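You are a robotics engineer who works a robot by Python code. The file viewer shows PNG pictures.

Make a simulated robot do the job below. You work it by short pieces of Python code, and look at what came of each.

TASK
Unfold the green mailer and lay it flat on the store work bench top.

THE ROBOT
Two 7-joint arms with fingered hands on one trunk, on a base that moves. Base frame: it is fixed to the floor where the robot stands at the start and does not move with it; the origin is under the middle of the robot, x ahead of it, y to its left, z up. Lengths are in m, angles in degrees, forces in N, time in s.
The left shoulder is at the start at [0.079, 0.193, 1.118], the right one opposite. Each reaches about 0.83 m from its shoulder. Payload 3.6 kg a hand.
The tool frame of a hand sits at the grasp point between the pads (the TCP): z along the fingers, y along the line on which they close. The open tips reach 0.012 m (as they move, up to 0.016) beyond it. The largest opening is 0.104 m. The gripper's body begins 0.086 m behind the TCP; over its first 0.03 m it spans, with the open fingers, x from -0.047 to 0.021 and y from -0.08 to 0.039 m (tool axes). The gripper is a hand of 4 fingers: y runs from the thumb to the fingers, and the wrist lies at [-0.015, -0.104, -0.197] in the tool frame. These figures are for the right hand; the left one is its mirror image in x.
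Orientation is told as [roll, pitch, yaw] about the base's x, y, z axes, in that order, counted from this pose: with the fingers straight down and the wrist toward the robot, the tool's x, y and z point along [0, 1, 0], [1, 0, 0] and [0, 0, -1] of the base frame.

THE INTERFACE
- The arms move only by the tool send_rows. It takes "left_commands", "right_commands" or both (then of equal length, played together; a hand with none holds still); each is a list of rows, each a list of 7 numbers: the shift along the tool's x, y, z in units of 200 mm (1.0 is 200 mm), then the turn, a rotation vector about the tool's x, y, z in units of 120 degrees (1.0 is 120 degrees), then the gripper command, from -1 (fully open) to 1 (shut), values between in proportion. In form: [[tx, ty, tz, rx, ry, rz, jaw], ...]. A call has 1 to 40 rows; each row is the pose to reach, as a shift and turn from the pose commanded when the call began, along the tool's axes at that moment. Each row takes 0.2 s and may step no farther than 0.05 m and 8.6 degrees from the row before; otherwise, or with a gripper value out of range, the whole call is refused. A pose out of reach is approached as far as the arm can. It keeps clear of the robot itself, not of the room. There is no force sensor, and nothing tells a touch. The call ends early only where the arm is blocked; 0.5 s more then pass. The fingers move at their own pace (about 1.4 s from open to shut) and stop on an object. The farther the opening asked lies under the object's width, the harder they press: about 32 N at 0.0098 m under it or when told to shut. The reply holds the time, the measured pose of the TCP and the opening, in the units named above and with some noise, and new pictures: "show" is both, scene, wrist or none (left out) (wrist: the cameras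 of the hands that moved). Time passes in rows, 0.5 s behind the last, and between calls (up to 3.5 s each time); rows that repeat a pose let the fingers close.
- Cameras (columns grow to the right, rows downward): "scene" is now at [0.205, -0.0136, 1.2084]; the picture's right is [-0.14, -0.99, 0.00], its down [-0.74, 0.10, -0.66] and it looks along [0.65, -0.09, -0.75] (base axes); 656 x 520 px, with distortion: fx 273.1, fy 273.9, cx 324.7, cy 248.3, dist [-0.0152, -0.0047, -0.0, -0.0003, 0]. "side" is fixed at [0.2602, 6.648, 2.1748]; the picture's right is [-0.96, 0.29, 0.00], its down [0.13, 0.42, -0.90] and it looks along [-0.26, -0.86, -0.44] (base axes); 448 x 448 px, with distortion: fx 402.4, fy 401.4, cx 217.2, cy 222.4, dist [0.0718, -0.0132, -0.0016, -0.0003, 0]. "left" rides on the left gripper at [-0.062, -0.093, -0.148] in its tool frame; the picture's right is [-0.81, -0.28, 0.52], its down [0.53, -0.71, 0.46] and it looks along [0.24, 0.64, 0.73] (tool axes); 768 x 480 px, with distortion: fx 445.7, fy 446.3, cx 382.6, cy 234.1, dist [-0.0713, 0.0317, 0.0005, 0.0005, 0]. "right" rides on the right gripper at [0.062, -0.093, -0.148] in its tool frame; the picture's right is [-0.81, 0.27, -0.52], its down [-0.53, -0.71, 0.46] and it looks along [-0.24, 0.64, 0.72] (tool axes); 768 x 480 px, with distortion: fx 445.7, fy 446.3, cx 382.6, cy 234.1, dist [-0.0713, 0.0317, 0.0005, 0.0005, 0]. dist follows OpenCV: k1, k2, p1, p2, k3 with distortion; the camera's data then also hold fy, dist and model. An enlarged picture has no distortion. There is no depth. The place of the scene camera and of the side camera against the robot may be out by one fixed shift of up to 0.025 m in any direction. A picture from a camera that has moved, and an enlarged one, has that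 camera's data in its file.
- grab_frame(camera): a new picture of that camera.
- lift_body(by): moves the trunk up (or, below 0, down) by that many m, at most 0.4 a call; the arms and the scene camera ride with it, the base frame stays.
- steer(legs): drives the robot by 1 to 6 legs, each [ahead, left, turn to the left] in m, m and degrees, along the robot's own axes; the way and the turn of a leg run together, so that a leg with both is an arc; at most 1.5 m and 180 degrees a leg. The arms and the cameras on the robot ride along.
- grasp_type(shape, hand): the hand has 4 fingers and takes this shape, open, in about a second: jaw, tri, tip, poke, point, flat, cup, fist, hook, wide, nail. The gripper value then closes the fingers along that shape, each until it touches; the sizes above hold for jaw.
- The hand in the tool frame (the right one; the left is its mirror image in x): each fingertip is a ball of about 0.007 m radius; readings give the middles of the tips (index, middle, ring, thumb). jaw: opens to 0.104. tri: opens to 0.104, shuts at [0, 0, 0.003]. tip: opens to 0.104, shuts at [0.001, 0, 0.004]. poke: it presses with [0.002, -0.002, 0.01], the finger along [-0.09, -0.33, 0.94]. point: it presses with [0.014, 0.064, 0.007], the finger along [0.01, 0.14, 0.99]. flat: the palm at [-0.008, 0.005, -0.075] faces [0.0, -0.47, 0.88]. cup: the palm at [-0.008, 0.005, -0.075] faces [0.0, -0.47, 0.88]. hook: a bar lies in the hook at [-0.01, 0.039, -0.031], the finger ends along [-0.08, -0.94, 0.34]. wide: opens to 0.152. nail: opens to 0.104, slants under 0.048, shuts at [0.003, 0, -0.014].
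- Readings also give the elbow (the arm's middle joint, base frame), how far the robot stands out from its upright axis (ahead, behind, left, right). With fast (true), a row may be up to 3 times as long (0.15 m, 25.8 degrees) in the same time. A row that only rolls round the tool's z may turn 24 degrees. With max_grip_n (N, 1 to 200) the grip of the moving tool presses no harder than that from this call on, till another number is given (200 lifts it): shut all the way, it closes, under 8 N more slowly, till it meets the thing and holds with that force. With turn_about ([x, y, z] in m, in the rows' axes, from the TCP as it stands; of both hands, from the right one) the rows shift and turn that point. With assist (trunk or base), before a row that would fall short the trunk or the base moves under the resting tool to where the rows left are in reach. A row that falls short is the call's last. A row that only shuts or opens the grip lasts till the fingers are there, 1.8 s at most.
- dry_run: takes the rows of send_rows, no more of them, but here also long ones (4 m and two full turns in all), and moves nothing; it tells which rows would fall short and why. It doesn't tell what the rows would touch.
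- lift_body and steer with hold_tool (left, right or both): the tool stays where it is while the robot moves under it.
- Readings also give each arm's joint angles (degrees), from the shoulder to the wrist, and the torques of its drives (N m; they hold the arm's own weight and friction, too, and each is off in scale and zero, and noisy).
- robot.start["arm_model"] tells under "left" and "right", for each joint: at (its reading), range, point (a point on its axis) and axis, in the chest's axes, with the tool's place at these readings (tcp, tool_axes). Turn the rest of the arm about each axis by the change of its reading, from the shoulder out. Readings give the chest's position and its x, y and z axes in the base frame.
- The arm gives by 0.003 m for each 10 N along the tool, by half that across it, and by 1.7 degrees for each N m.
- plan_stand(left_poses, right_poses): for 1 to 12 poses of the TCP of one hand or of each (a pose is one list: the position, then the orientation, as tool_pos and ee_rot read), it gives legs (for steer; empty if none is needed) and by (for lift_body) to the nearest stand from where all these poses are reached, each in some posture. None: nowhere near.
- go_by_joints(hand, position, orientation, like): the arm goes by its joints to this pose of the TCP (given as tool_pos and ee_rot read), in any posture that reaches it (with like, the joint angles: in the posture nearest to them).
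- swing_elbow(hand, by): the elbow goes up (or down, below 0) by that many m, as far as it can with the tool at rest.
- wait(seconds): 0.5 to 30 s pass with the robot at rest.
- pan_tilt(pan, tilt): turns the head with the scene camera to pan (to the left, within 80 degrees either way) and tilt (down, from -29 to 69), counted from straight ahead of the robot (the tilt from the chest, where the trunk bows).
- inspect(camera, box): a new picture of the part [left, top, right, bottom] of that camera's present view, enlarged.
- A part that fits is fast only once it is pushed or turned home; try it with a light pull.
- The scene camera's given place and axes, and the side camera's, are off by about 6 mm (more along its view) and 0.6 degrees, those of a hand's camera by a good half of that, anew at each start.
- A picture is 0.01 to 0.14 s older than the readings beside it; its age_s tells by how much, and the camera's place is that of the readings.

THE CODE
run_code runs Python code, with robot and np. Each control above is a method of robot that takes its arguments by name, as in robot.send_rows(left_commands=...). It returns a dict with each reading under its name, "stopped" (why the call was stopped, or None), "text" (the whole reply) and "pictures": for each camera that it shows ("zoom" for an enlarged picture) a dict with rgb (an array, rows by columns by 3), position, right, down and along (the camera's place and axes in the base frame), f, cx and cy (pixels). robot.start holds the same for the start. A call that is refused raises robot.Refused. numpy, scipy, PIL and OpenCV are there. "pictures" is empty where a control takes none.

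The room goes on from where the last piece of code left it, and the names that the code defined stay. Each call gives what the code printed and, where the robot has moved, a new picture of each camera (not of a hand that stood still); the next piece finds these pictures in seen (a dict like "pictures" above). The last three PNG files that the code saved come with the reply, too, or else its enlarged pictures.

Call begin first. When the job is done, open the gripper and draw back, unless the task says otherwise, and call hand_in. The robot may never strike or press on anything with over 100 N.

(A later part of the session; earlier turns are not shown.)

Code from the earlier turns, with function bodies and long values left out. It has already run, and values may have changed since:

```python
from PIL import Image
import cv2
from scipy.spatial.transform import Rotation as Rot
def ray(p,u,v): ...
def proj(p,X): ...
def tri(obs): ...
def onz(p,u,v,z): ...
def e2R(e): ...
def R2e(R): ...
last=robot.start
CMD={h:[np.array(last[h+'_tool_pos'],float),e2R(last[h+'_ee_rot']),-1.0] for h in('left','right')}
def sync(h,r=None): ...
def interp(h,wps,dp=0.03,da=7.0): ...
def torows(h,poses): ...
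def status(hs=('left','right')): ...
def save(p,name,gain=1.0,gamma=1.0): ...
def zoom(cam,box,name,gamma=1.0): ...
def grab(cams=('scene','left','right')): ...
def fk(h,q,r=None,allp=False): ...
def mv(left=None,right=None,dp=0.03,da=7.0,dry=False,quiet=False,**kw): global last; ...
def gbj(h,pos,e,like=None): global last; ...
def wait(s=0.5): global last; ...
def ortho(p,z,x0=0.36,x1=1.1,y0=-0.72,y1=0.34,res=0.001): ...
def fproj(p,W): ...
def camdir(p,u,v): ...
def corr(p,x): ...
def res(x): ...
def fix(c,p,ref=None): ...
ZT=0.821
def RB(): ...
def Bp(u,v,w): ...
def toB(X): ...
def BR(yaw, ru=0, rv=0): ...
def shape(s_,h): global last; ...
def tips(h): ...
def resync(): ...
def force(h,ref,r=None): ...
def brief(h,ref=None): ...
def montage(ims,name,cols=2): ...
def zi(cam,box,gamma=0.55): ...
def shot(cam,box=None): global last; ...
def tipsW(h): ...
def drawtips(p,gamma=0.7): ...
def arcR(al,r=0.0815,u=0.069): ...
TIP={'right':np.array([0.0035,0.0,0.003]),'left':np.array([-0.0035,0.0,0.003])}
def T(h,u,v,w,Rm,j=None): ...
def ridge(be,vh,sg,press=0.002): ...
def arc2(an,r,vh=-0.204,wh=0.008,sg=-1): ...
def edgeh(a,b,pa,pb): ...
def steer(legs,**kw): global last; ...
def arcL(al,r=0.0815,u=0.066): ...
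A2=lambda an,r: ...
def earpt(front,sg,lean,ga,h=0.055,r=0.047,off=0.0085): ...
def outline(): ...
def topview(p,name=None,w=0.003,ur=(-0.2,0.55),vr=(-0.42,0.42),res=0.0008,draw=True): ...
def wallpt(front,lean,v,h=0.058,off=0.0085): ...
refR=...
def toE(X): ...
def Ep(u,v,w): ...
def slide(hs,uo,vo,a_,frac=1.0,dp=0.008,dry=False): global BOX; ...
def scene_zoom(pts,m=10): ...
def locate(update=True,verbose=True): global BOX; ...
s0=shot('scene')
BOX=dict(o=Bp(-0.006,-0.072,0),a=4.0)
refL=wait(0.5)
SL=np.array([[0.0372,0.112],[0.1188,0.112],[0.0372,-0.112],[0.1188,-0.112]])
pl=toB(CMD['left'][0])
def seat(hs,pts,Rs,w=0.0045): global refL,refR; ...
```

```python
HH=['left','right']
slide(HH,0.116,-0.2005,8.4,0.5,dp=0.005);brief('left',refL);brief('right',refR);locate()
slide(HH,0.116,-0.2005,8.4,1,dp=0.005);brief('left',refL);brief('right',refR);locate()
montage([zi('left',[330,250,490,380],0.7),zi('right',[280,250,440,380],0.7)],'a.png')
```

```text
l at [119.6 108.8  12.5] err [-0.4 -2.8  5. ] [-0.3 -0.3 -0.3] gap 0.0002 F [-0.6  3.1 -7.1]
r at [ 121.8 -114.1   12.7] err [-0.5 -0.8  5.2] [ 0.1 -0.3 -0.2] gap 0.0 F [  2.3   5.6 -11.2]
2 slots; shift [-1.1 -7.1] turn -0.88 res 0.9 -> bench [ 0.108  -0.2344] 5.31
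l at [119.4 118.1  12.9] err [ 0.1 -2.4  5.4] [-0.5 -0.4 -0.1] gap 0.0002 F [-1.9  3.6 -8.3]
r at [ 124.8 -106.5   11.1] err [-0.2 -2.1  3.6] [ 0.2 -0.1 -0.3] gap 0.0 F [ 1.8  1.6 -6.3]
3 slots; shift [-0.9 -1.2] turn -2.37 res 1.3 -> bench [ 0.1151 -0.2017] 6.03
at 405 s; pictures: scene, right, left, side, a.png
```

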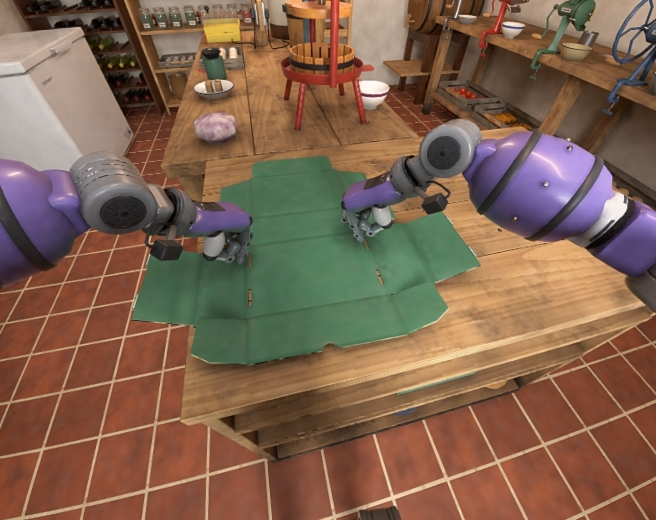

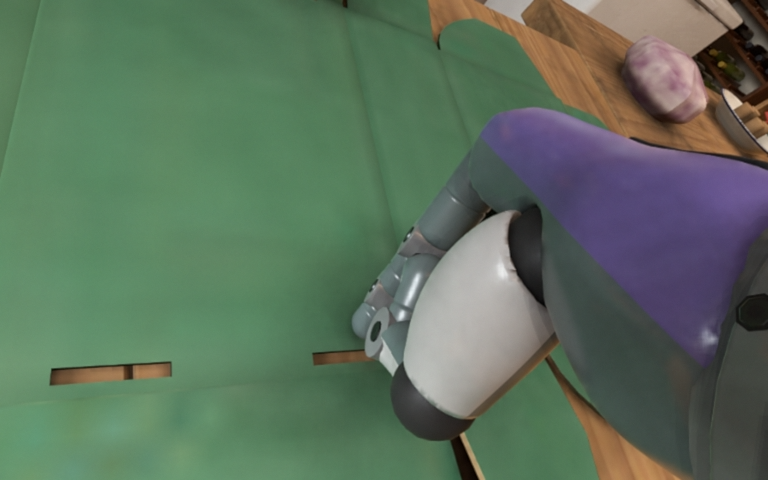

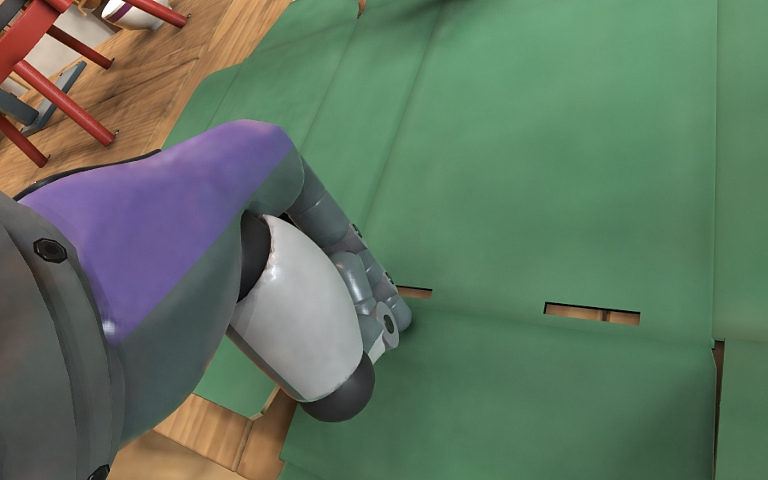

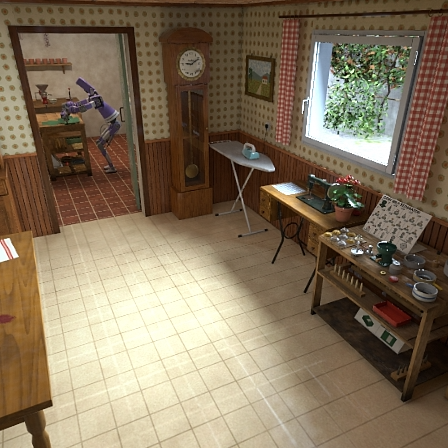

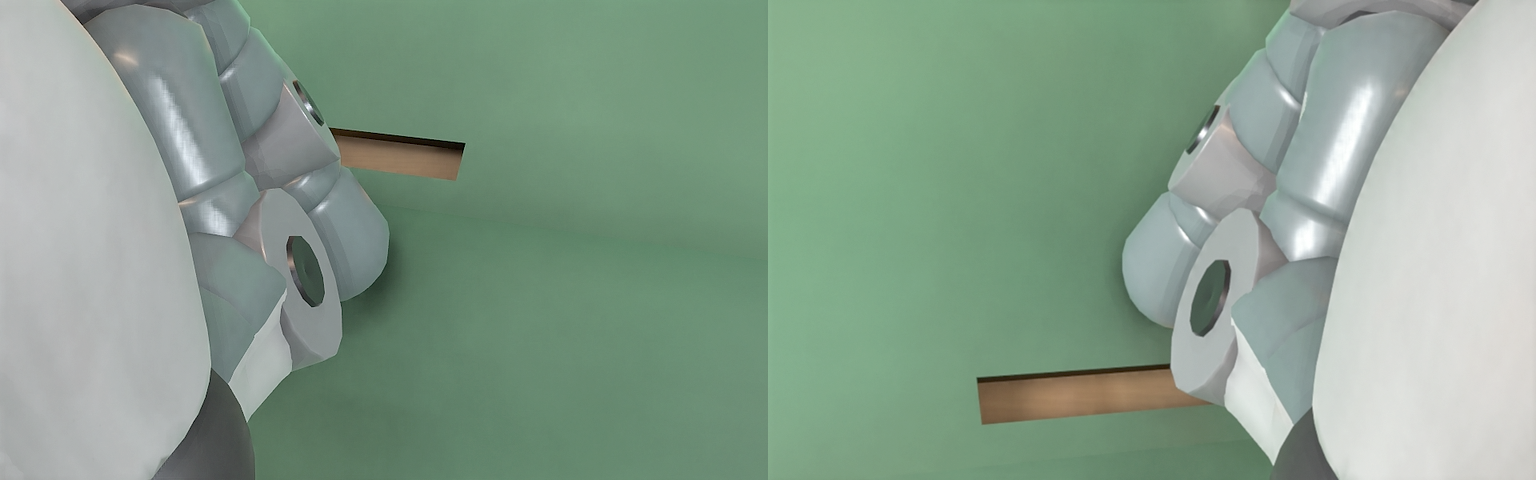

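```python
def goto(uo,vo,a_,n=5,tol=0.0015,ta=0.5):
    for i in range(n):
        e=toE(BOX['o'])[:2]-[uo,vo]
        if np.abs(e[1])<tol and abs(e[0])<0.004 and abs(BOX['a']-a_)<ta: break
        slide(HH,uo,vo,a_,1,dp=0.005);locate()
goto(0.115,-0.2005,8.4);brief('left',refL);brief('right',refR)
p=scene_zoom([Bp(u,v,0) for u in(-0.1,0.25) for v in(0.1,0.3)]);topview(p,'a.png',ur=(-0.12,0.27),vr=(0.05,0.32),res=0.0005)
```

```text
4 slots; shift [ 0.1 -1.3] turn -2.04 res 1.0 -> bench [ 0.1151 -0.2018] 6.36
4 slots; shift [ 0.1 -1.2] turn -2.04 res 0.9 -> bench [ 0.1151 -0.2017] 6.36
4 slots; shift [ 0.1 -1.2] turn -1.99 res 1.0 -> bench [ 0.1151 -0.2017] 6.41
4 slots; shift [ 0.1 -1.1] turn -1.99 res 1.0 -> bench [ 0.1151 -0.2016] 6.41
4 slots; shift [ 0.1 -1.2] turn -2.04 res 1.0 -> bench [ 0.1151 -0.2017] 6.36
l at [ 89.4 149.9   9.2] err [-0.5 -1.   1.7] [-0.2 -0.2 -0. ] gap 0.0002 F [-1.1  0.5 -7. ]
r at [143.4 -70.4  12.6] err [-0.8 -2.9  5.1] [ 0.1 -0.  -0. ] gap 0.0 F [ 0.7  5.3 -8.7]
at 410 s; pictures: scene, right, left, side, a.png
```

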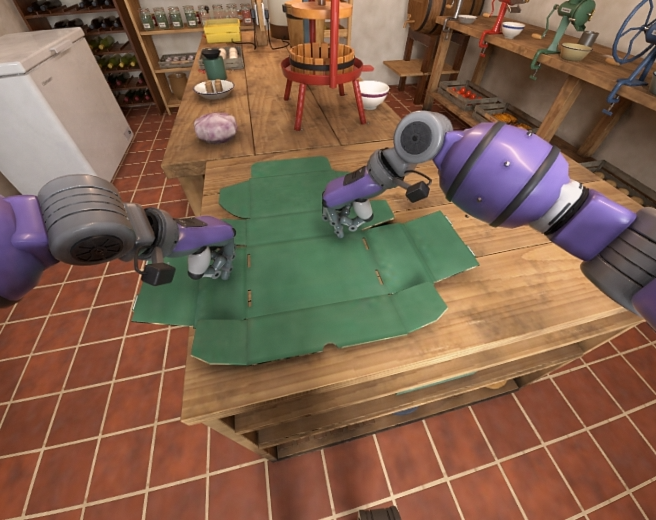

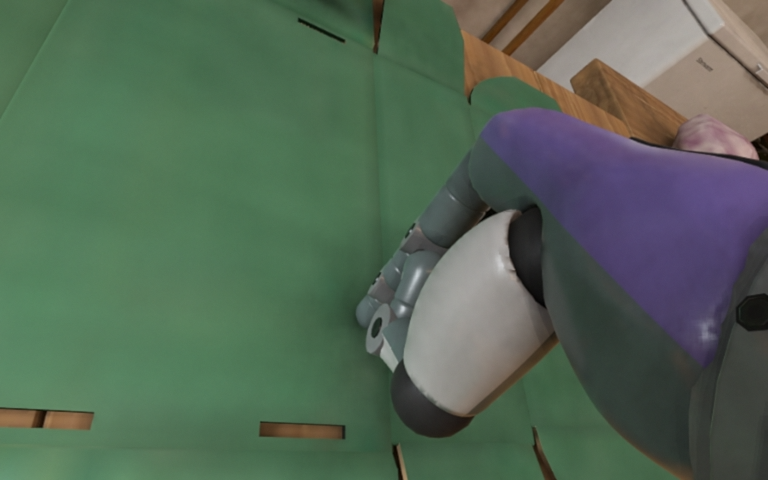

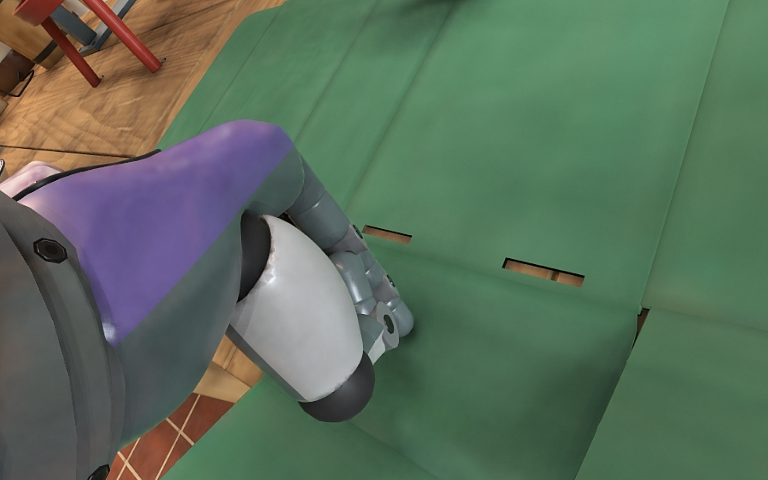

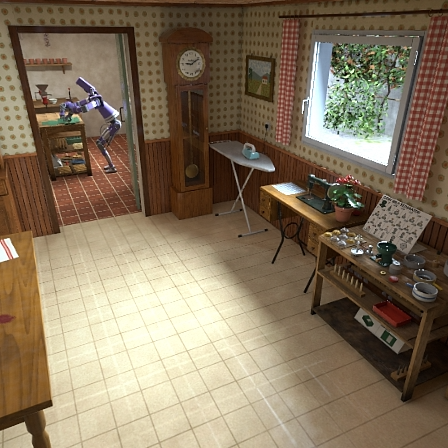

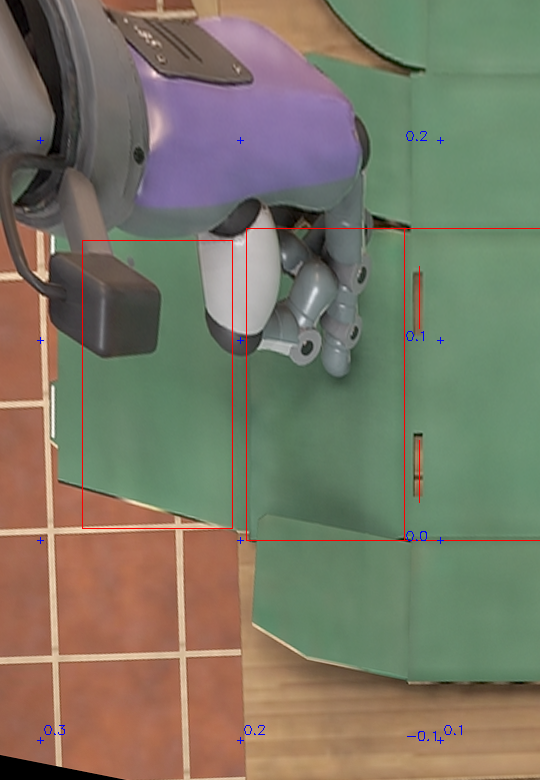

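```python
def up(hs,w=0.07):
    kw={}
    for h in hs:
        p_=CMD[h][0].copy();p_[2]=ZT+w;kw[h]=[(p_,None)]
    mv(**kw,quiet=True,dp=0.02)
up(HH,0.08)
Rl=BR(-65);Rr=BR(60)
mv(left=[T('left',0.078,0.285,0.09,Rl)],quiet=True)
mv(right=[T('right',0.078,0.15,0.07,Rr)],quiet=True);locate()
seat(['right'],[(0.078,0.155)],[Rr],w=0.005)
def onu(p,x,y,u):
    o,d=ray(p,x,y);o=toB(o);d=d@RB();return np.round((o+d*(u-o[0])/d[0])*1000,1)
def prof(sg,name=None):
    p=scene_zoom([Bp(u,sg*v,w) for u in(-0.085,0.03) for v in(0.10,0.30) for w in(0,0.04)],4)
    im=((p['rgb']/255.)**0.75*255).astype(np.uint8).copy()
    for w in(0.003,0.013,0.023,0.033,0.043):
        r_=0.076;v=0.204+np.sqrt(max(r_**2-(w-0.003)**2,0))
        q=proj(p,[Bp(0.006,sg*v,w)])[0];cv2.drawMarker(im,(int(round(q[0])),int(round(q[1]))),(255,0,0),cv2.MARKER_CROSS,7,1)
    if name: Image.fromarray(im).save(name)
    return p,im
ims=[prof(1)[1]]
def overbend(h,sg,u,vh,ang,r=0.06,hold=5,Rm=None,start=35):
    pts=[]
    for an in np.linspace(start,-ang,int((start+ang)/6)+2):
        a_=np.radians(an);pts.append(T(h,u,sg*(vh+r*np.cos(a_)-0.0085*np.sin(a_)),0.0015+r*np.sin(a_)+0.0085*np.cos(a_),Rm))
    pre=(pts[0][0]+[0,0,0.025],Rm)
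    mv(**{h:[pre]},quiet=True);r0=wait(0.5)
    mv(**{h:pts},quiet=True,dp=0.007);brief(h,r0);wait(hold);im=zi('side',[45,95,95,145],1)
    mv(**{h:[pts[len(pts)//2],pts[0],pre]},quiet=True,dp=0.015);wait(1);return im
ims.append(overbend('left',1,0.078,0.204,14,Rm=Rl,start=40))
ims.append(prof(1)[1]);montage(ims,'a.png')
```

```text
4 slots; shift [ 0.4 -0.4] turn -0.02 res 0.9 -> bench [ 0.1154 -0.2021] 6.34
r at [ 78.7 156.6  11.8] err [-0.  -0.5  3.8] [ 0.1 -0.4  0.1] gap 0.0 F [ 0.3  2.3 -7.9]
   tip [ 74.4 156.9   9.5]
l at [ 81.3 265.4  -1.1] err [ 0.1 -0.3  0.7] [ 0.2 -0.1  0.1] gap 0.0002 F [-0.4  0.  -1.6]
at 430 s; pictures: scene, right, left, side, a.png
```

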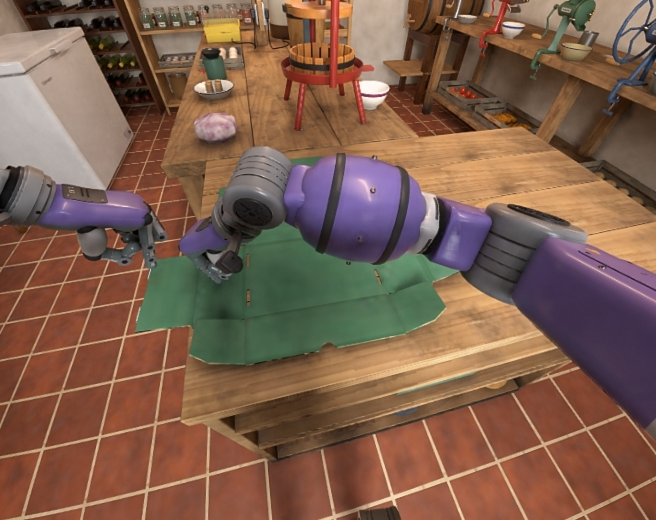

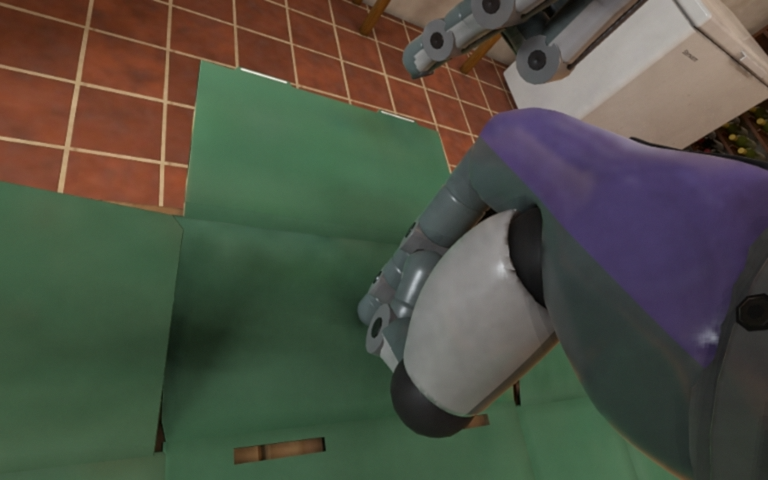

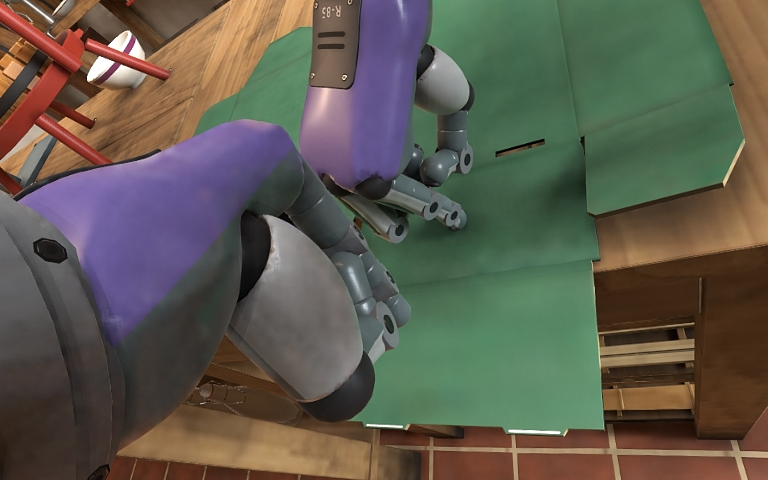

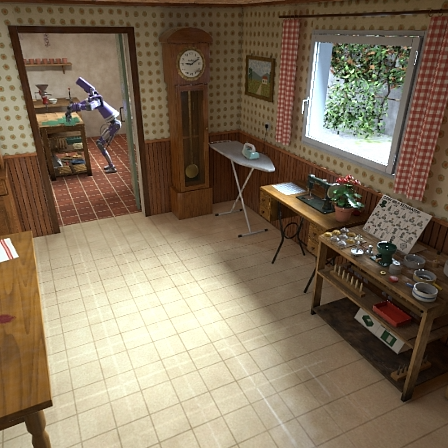

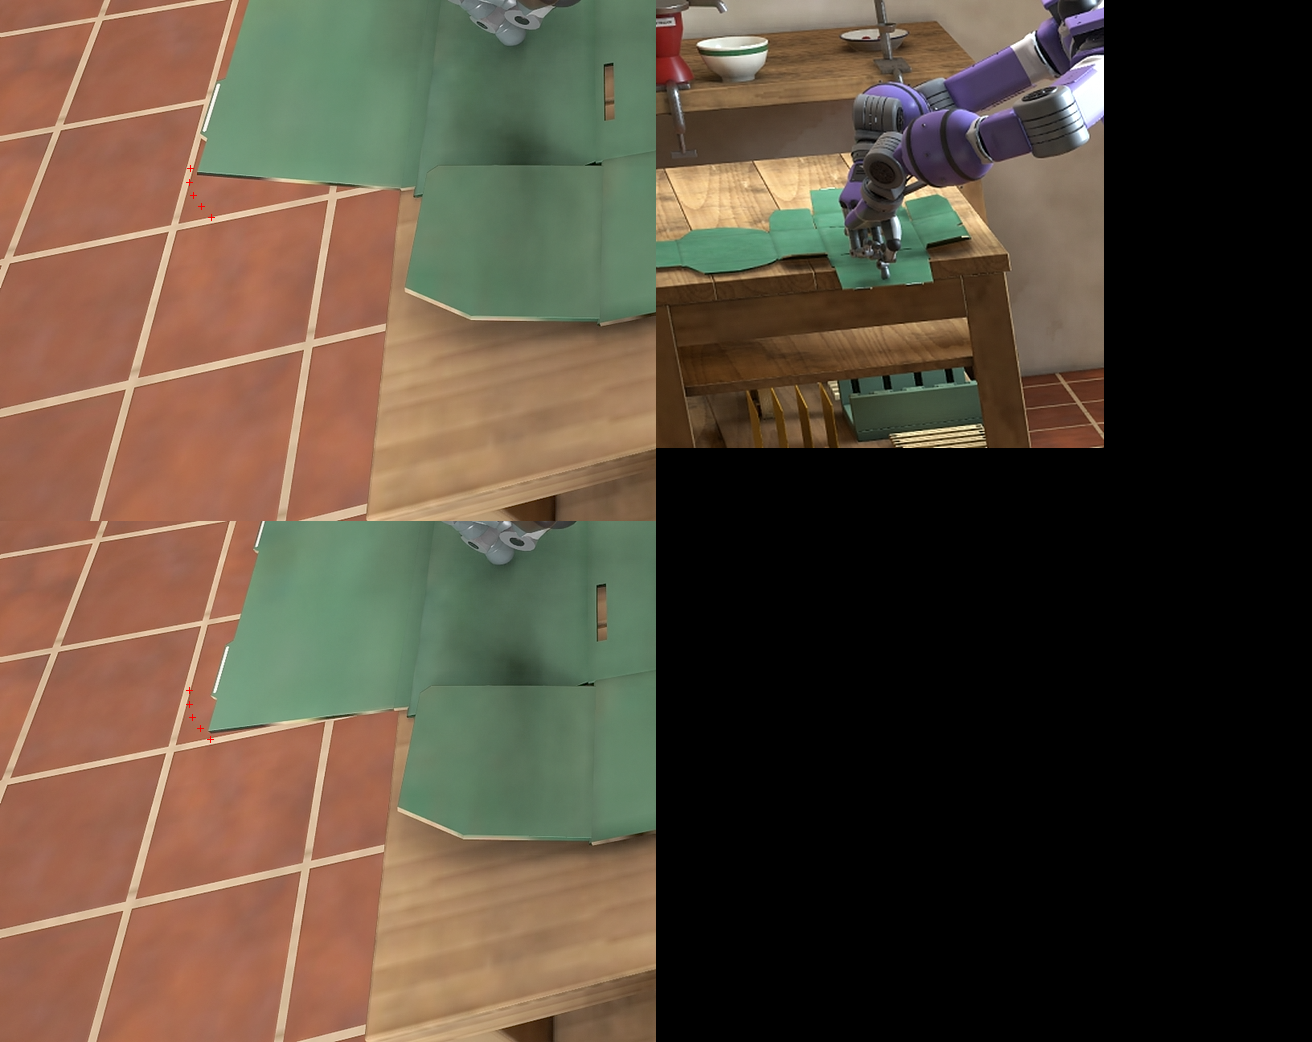

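```python
locate()
overbend('left',1,0.078,0.204,21,Rm=Rl,start=12)
ims=[prof(1)[1]]
up(['right'],0.07);mv(right=[T('right',0.06,-0.10,0.13,BR(45))],left=[T('left',0.05,0.2,0.13,BR(-45))],quiet=True)
shape('flat','left');shape('flat','right');wait(0.5);print(last['left_fingertips'],last['right_fingertips'])
locate();ims.append(prof(1)[1]);montage(ims,'a.png')
```

```text
3 slots; shift [1.2 2.4] turn 0.08 res 1.3 -> bench [ 0.1167 -0.1998] 6.42
l at [ 80.2 264.8  -7.9] err [-1.   0.2  1.2] [ 0.1 -0.2  0.2] gap 0.0002 F [-0.4  0.3 -1.3]
left flat [[-0.0111, 0.0941, -0.0216], [0.0098, 0.0996, -0.0132], [0.0324, 0.0923, -0.0165], [-0.0448, 0.054, -0.0462]]
right flat [[0.0099, 0.0914, -0.0198], [-0.0108, 0.1035, -0.0161], [-0.0316, 0.0886, -0.0143], [0.0445, 0.0544, -0.0472]]
[[-0.0129, 0.0956, -0.0255], [0.0103, 0.1064, -0.0199], [0.0329, 0.0972, -0.0239], [-0.0396, 0.0569, -0.0468]] [[0.0106, 0.092, -0.02], [-0.0105, 0.1055, -0.019], [-0.0338, 0.0983, -0.0242], [0.0398, 0.057, -0.0477]]
4 slots; shift [ 0.1 -0.2] turn 0.28 res 1.0 -> bench [ 0.1167 -0.2   ] 6.7
at 448 s; pictures: scene, right, left, side, a.png
```

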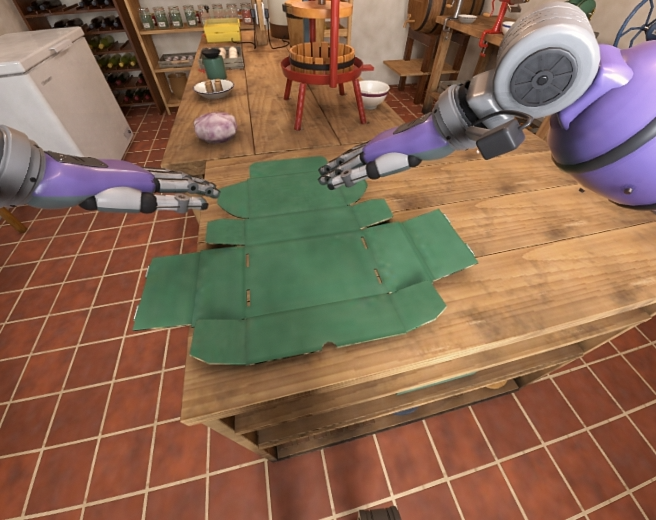

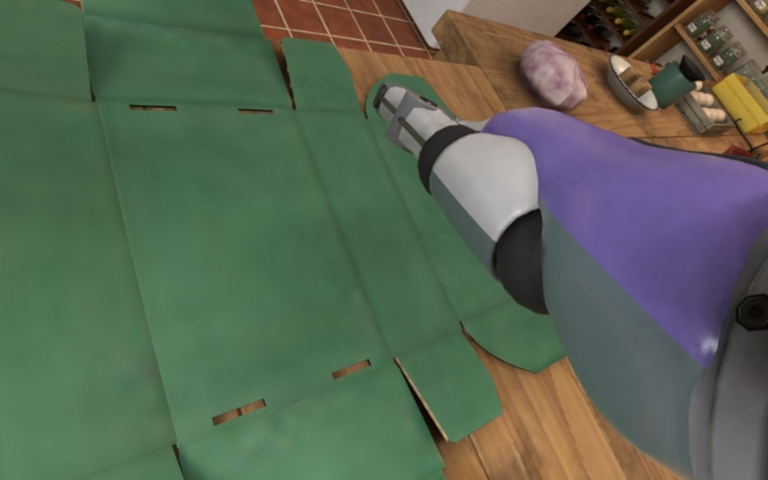

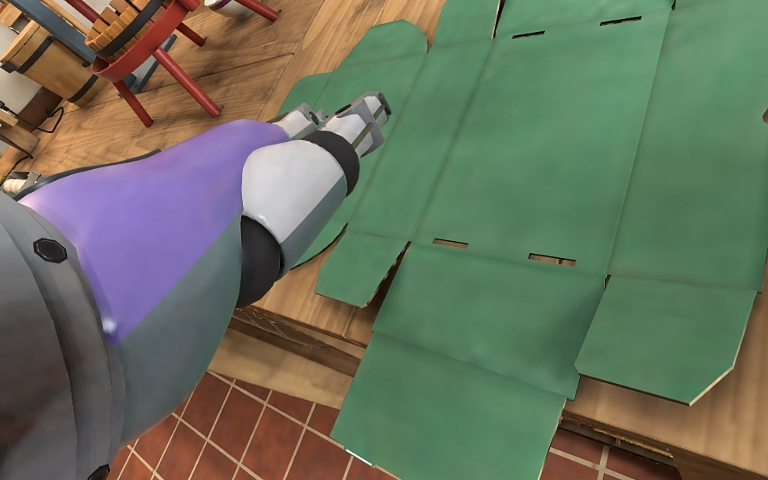

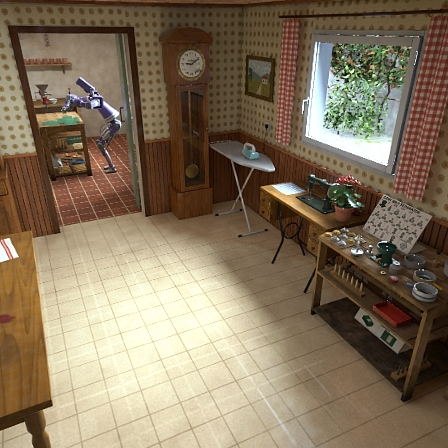

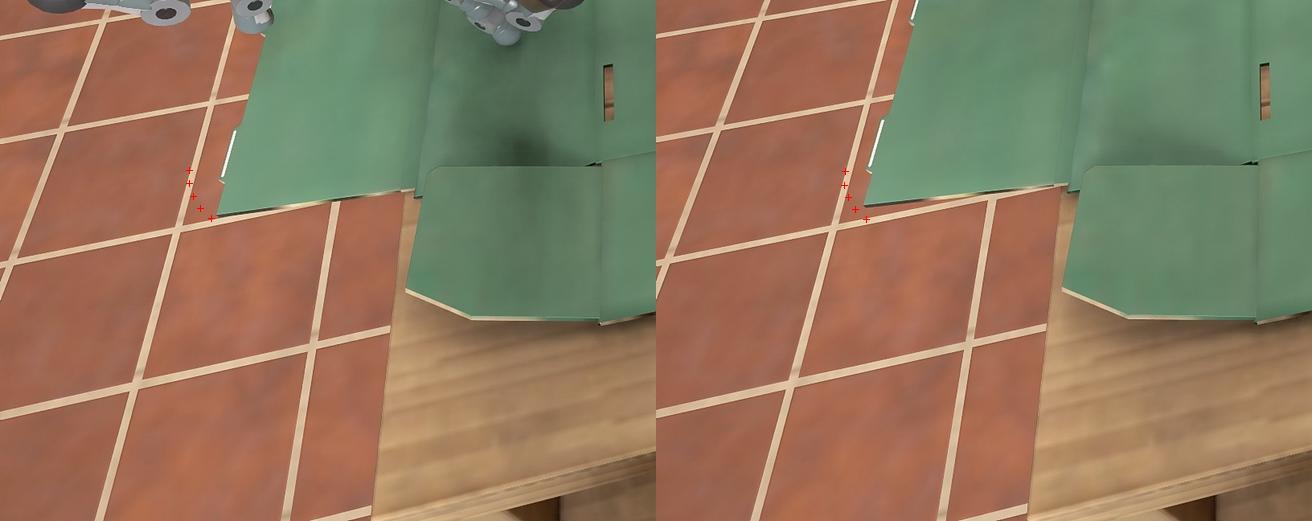

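```python
POKE={h:TIP[h].copy() for h in TIP}
FLAT={'left':np.array([0.0105,0.106,-0.0195]),'right':np.array([-0.0105,0.106,-0.0195])}
def tilt(Rm,ps): return Rm@Rot.from_euler('x',-ps,degrees=True).as_matrix()   # fingers up, wrist down
print((tilt(BR(0),10)@FLAT['left'])@RB())
TIP=dict(FLAT)
RFl=tilt(BR(-40),10);RFr=tilt(BR(40),10)
def padsdown(pl,pr,w=0.004):
    global refL,refR
    mv(left=[T('left',*pl,0.08,RFl),T('left',*pl,0.025,RFl)],right=[T('right',*pr,0.08,RFr),T('right',*pr,0.025,RFr)],quiet=True,dp=0.025);refL=refR=wait(0.5)
    mv(left=[T('left',*pl,0.012,RFl),T('left',*pl,w,RFl)],right=[T('right',*pr,0.012,RFr),T('right',*pr,w,RFr)],quiet=True,dp=0.004)
    for h in HH: brief(h,refL);print(np.round(tips(h)*1000).tolist())
pl_,pr_=(0.135,0.05),(0.135,-0.075)
ok=mv(left=[T('left',*pl_,0.08,RFl),T('left',*pl_,0.0,RFl)],right=[T('right',*pr_,0.08,RFr),T('right',*pr_,0.0,RFr)],dry=True)
if ok:
    padsdown(pl_,pr_,0.002);status()
    slide(HH,0.115,-0.118,8.4,0.4,dp=0.005);brief('left',refL);brief('right',refR);locate()
```

```text
[0.101  0.0105 0.0376]
every row is in reach
left fingertips at the last pose, as now bent (base frame): [[0.62, 0.123, 0.825], [0.641, 0.135, 0.822], [0.645, 0.16, 0.824], [0.569, 0.123, 0.84]]
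right fingertips at the last pose, as now bent (base frame): [[0.629, 0.016, 0.819], [0.655, 0.011, 0.821], [0.665, -0.011, 0.824], [0.581, 0.007, 0.84]]
l at [ 50.  105.5 -32.7] err [-0.8 -1.4  2.9] [-0.3 -0.4 -0.1] gap 0.0959 F [-1.1  0.7 -1.2]
[[110.0, 38.0, 10.0], [135.0, 48.0, 7.0], [142.0, 72.0, 8.0], [61.0, 45.0, 24.0]]
r at [  50.3 -133.2  -34.2] err [-0.6 -1.4  1.4] [ 0.4 -0.7  0.2] gap 0.0 F [ 0.8  0.9 -4.7]
[[112.0, -67.0, 6.0], [134.0, -77.0, 8.0], [142.0, -100.0, 8.0], [58.0, -72.0, 22.0]]
left pos [0.5501, 0.1818, 0.7883] rot [0.0, -10.5, -33.4] gap 0.0959 err mm [-0.7 -1.5  2.9] deg [-0.3 -0.4 -0.1] 
   q [96.5, 56.5, -94.0, 126.1, 25.2, -44.2, 56.2] tq [10.07, 1.83, 5.83, 2.43, -0.3, 0.41, 0.04] elbow [0.3216, 0.5242, 1.0301]
right pos [0.5782, -0.0553, 0.7868] rot [-0.1, -10.8, 46.9] gap 0.0 err mm [-0.4 -1.4  1.4] deg [ 0.5 -0.6  0.2] 
   q [70.2, 64.8, -60.3, 118.9, 56.1, -36.5, 10.3] tq [8.64, 8.56, 6.02, 0.61, 0.06, 0.04, 0.09] elbow [0.3018, -0.3789, 1.0054]
l at [ 50.8 105.4 -32.7] err [-0.  -1.5  2.9] [-0.6 -1.  -0.5] gap 0.0 F [-1.1  2.1 -5. ]
r at [  50.5 -132.3  -33.5] err [-0.4 -0.4  2.1] [ 0.7 -0.8 -0.5] gap 0.0 F [-1.   1.1 -4.7]
slots found 0
at 454 s; pictures: scene, right, left, side, 643_zoom.png
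```

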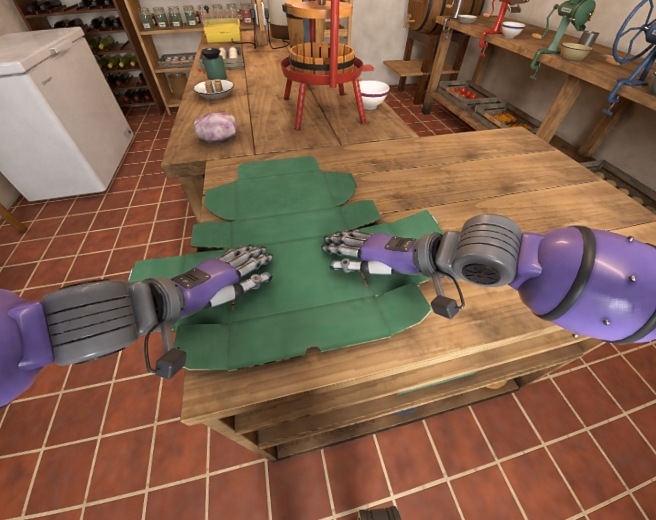

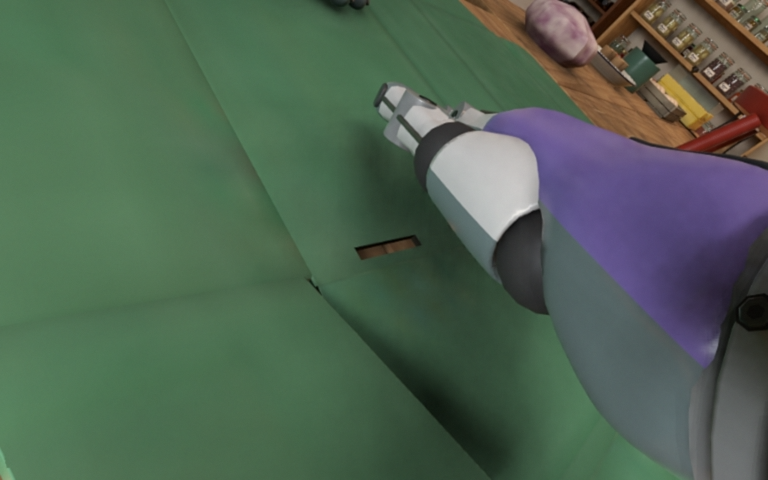

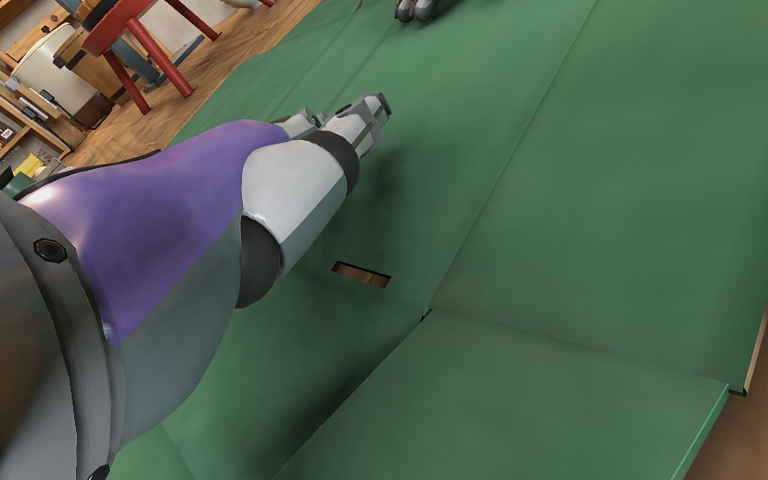

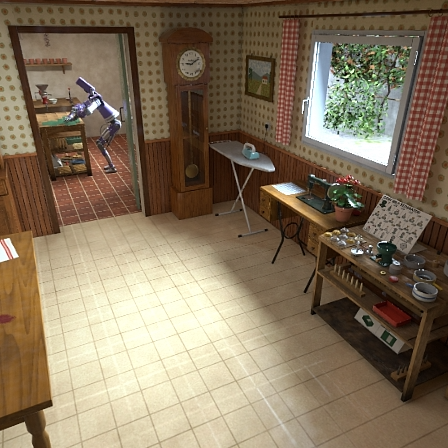

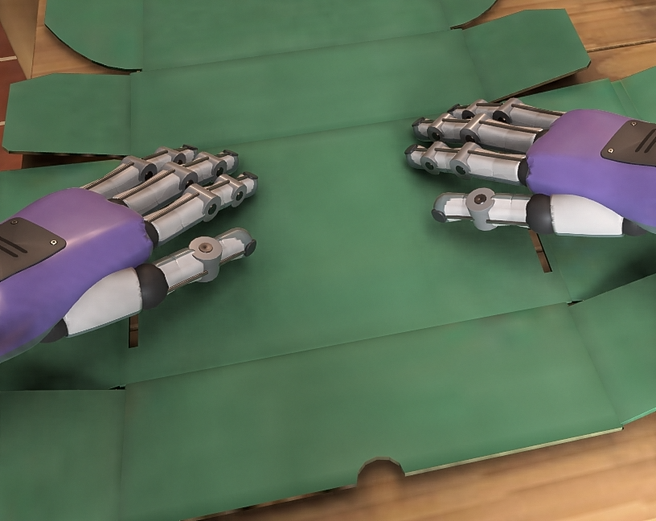

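```python
p=scene_zoom([Bp(u,v,0) for u in(-0.1,0.48) for v in(-0.3,0.3)]);topview(p,'a.png',ur=(-0.14,0.52),vr=(-0.34,0.34),res=0.0006)
print(toE(BOX['o']),BOX['a'])
```

```text
[ 0.116  -0.1672  0.    ] 7.381060037560124
at 454 s; pictures: a.png
```

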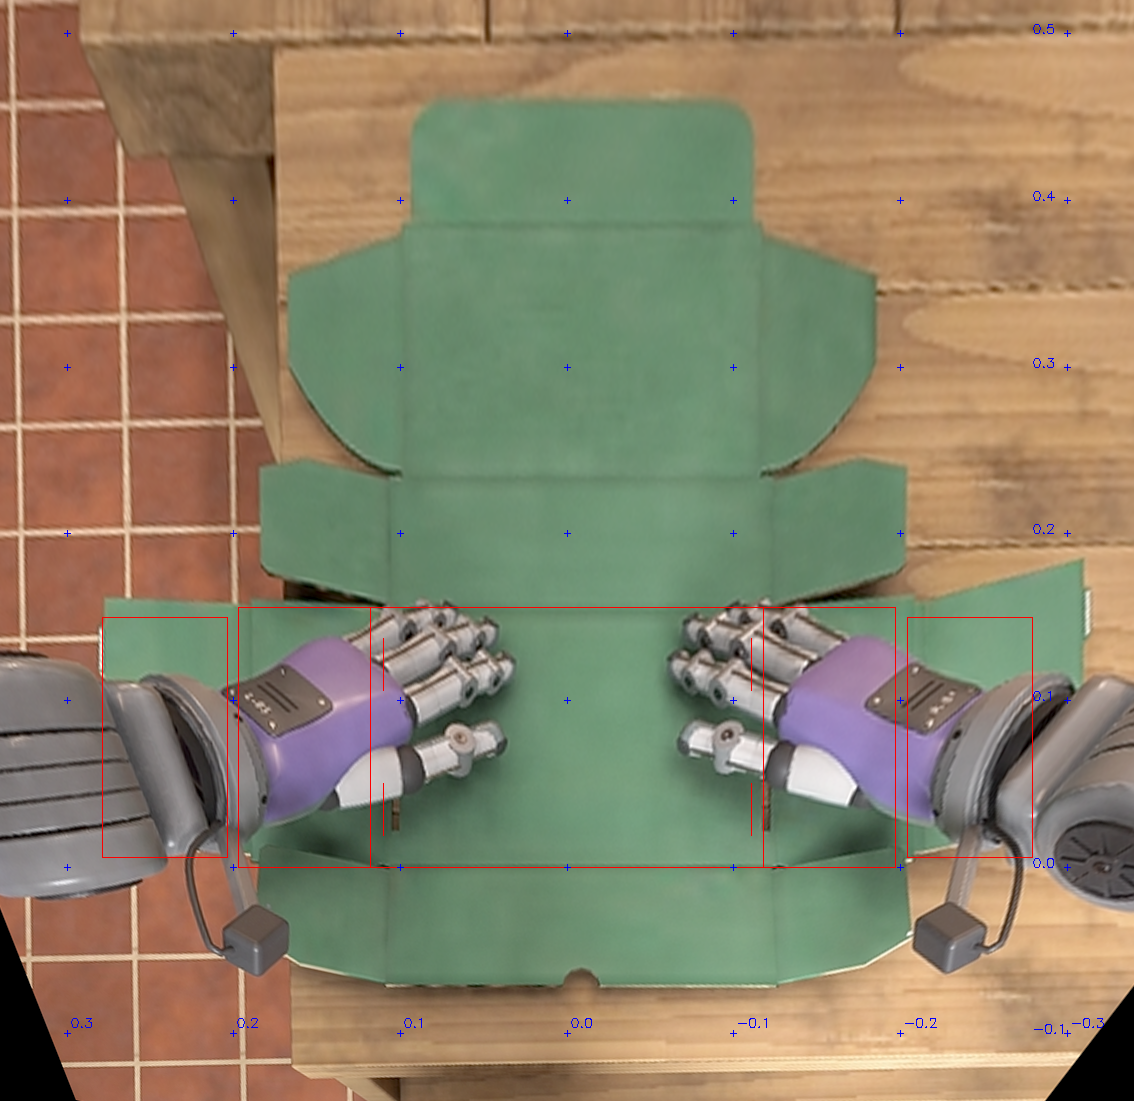

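```python
from scipy.spatial import cKDTree
def contour_pts(p,ur=(-0.14,0.52),vr=(-0.3,0.3),res=0.001):
    im=topview(p,ur=ur,vr=vr,res=res,draw=False).astype(float)
    g_=((im[...,1]>im[...,0]*1.08)&(im[...,1]>im[...,2]*1.03)).astype(np.uint8)
    g_=cv2.morphologyEx(cv2.morphologyEx(g_,cv2.MORPH_CLOSE,np.ones((3,3))),cv2.MORPH_OPEN,np.ones((3,3)))
    cs,_=cv2.findContours(g_,cv2.RETR_EXTERNAL,cv2.CHAIN_APPROX_NONE)
    c=np.vstack([c[:,0] for c in cs if len(c)>100]);return np.stack([ur[1]-c[:,1]*res,vr[1]-c[:,0]*res],1)
BOX=dict(o=Bp(0.0,-0.0085,0),a=BOX['a'])
c=contour_pts(p);TEMPL=c[(c[:,0]>0.27)|((c[:,0]<-0.055)&(np.abs(c[:,1])<0.10))][::2];print(len(TEMPL))
def loc2(verbose=True):
    global BOX
    p=scene_zoom([Bp(u,v,0) for u in(-0.12,0.5) for v in(-0.25,0.25)]);tr=cKDTree(contour_pts(p))
    def f(x):
        Rm=np.array([[np.cos(x[2]),-np.sin(x[2])],[np.sin(x[2]),np.cos(x[2])]]);return tr.query(TEMPL@Rm.T+x[:2])[0]
    best=min(((np.minimum(f(np.array([a_,b_,t_])),0.01).mean(),a_,b_,t_) for a_ in np.arange(-0.03,0.031,0.01) for b_ in np.arange(-0.06,0.061,0.008) for t_ in np.radians([-4,-2,0,2,4])))
    from scipy.optimize import minimize
    r=minimize(lambda y:np.minimum(f(y*[0.001,0.001,0.005]),0.004).mean(),np.array(best[1:])/[0.001,0.001,0.005],method='Powell');x=r.x*[0.001,0.001,0.005]
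    nb=dict(o=Bp(x[0],x[1],0),a=BOX['a']+np.degrees(x[2]))
    print('outline: shift',np.round(x[:2]*1000,1),'turn',round(np.degrees(x[2]),2),'fit mm',round(r.fun*1000,2),'-> bench',toE(nb['o'])[:2],round(nb['a'],2))
    if r.fun>0.0022: raise RuntimeError('poor fit')
    BOX=nb
loc2()
slide(HH,0.115,-0.118,8.4,0.6,dp=0.005);brief('left',refL);brief('right',refR);loc2()
slide(HH,0.115,-0.116,8.4,1,dp=0.005);brief('left',refL);brief('right',refR);loc2()
```

```text
422
outline: shift [0. 0.] turn -0.0 fit mm 0.2 -> bench [ 0.1159 -0.1757] 7.38
l at [ 52.7 113.1 -32.7] err [ 1.8 -2.3  2.9] [-0.6 -0.9 -0.7] gap 0.0 F [-2.1  3.  -5.2]
r at [  51.1 -126.1  -32.3] err [ 0.3 -2.7  3.3] [ 0.8 -0.9 -0.6] gap 0.0 F [-0.7  2.9 -6.3]
outline: shift [ 1.  -5.9] turn -0.02 fit mm 0.82 -> bench [ 0.1163 -0.147 ] 7.98
l at [ 50.4 119.8 -32.7] err [ 0.6 -1.5  2.9] [-0.1 -0.7 -0.3] gap 0.0 F [-2.3  2.  -5.2]
r at [  50.6 -118.9  -33.1] err [ 0.6 -1.4  2.5] [ 0.6 -0.9 -0.4] gap 0.0 F [-0.2  2.8 -6.7]
outline: shift [-1.2 11.5] turn -1.82 fit mm 1.12 -> bench [ 0.1138 -0.1045] 6.58
at 458 s; pictures: scene, right, left, side, 650_zoom.png, 654_zoom.png, 658_zoom.png
```

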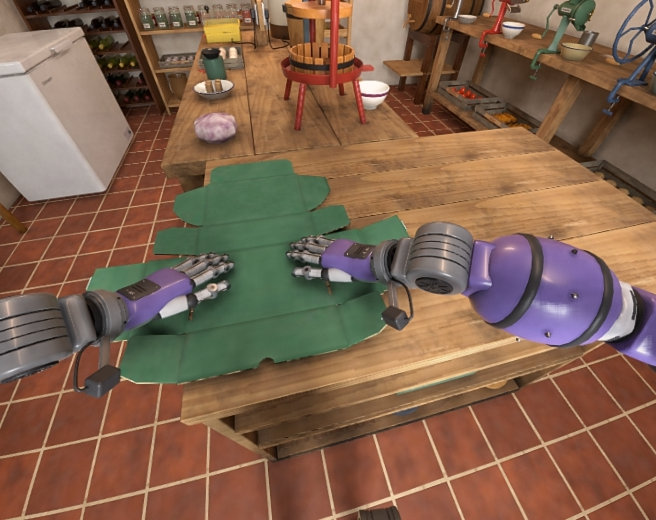

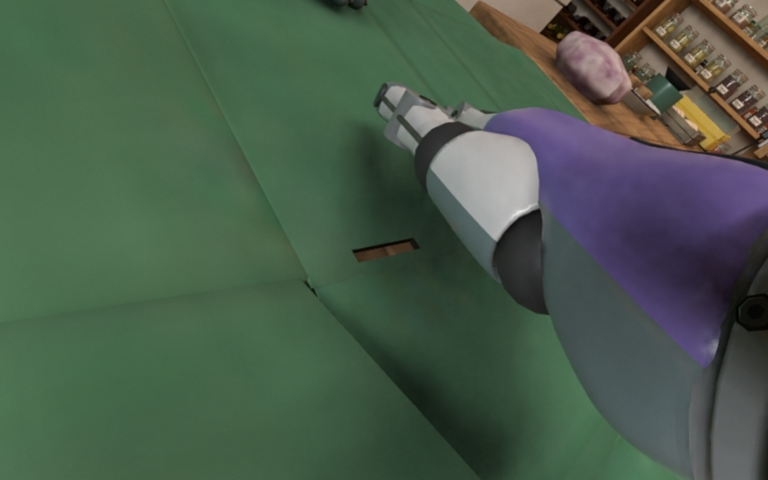

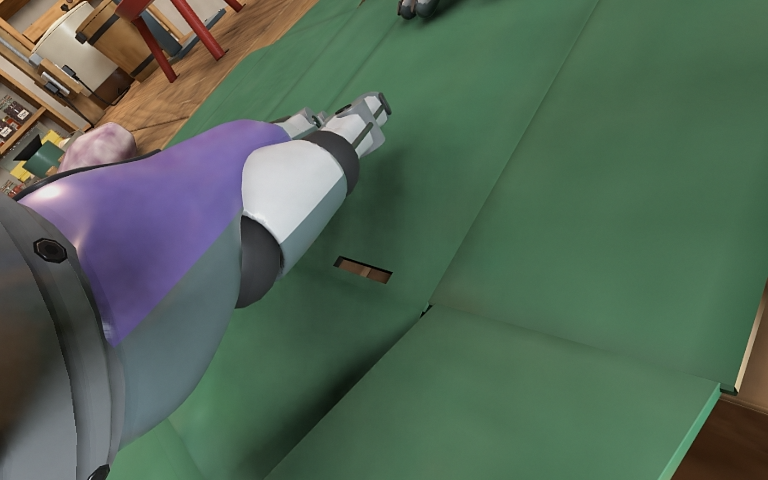

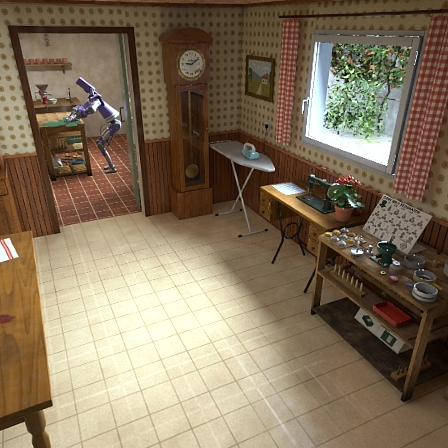

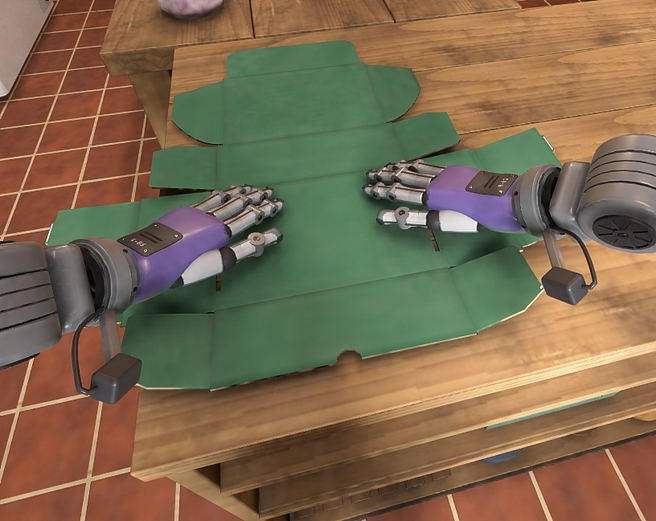

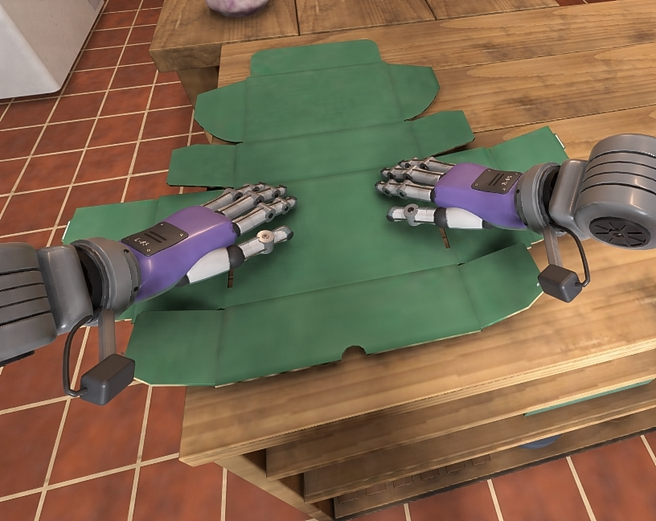

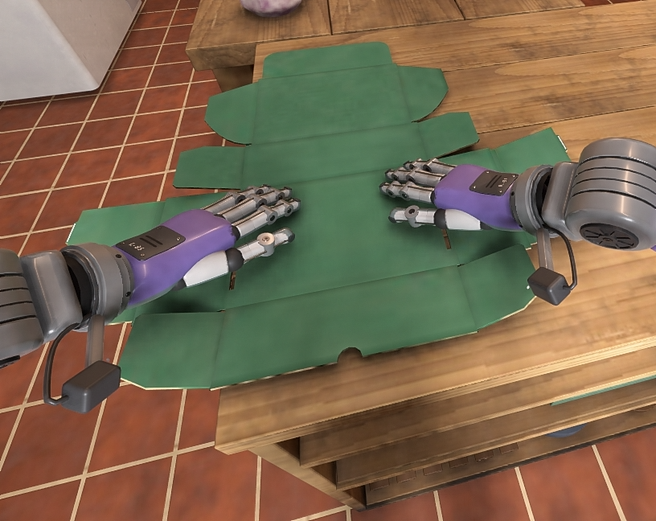

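```python
BOX=dict(o=Ep(0.115,-0.116,0),a=8.4)
p=scene_zoom([Bp(u,v,0) for u in(-0.1,0.48) for v in(-0.3,0.3)]);topview(p,'a.png',ur=(-0.14,0.52),vr=(-0.34,0.34),res=0.0006)
```

```text
at 458 s; pictures: a.png
```

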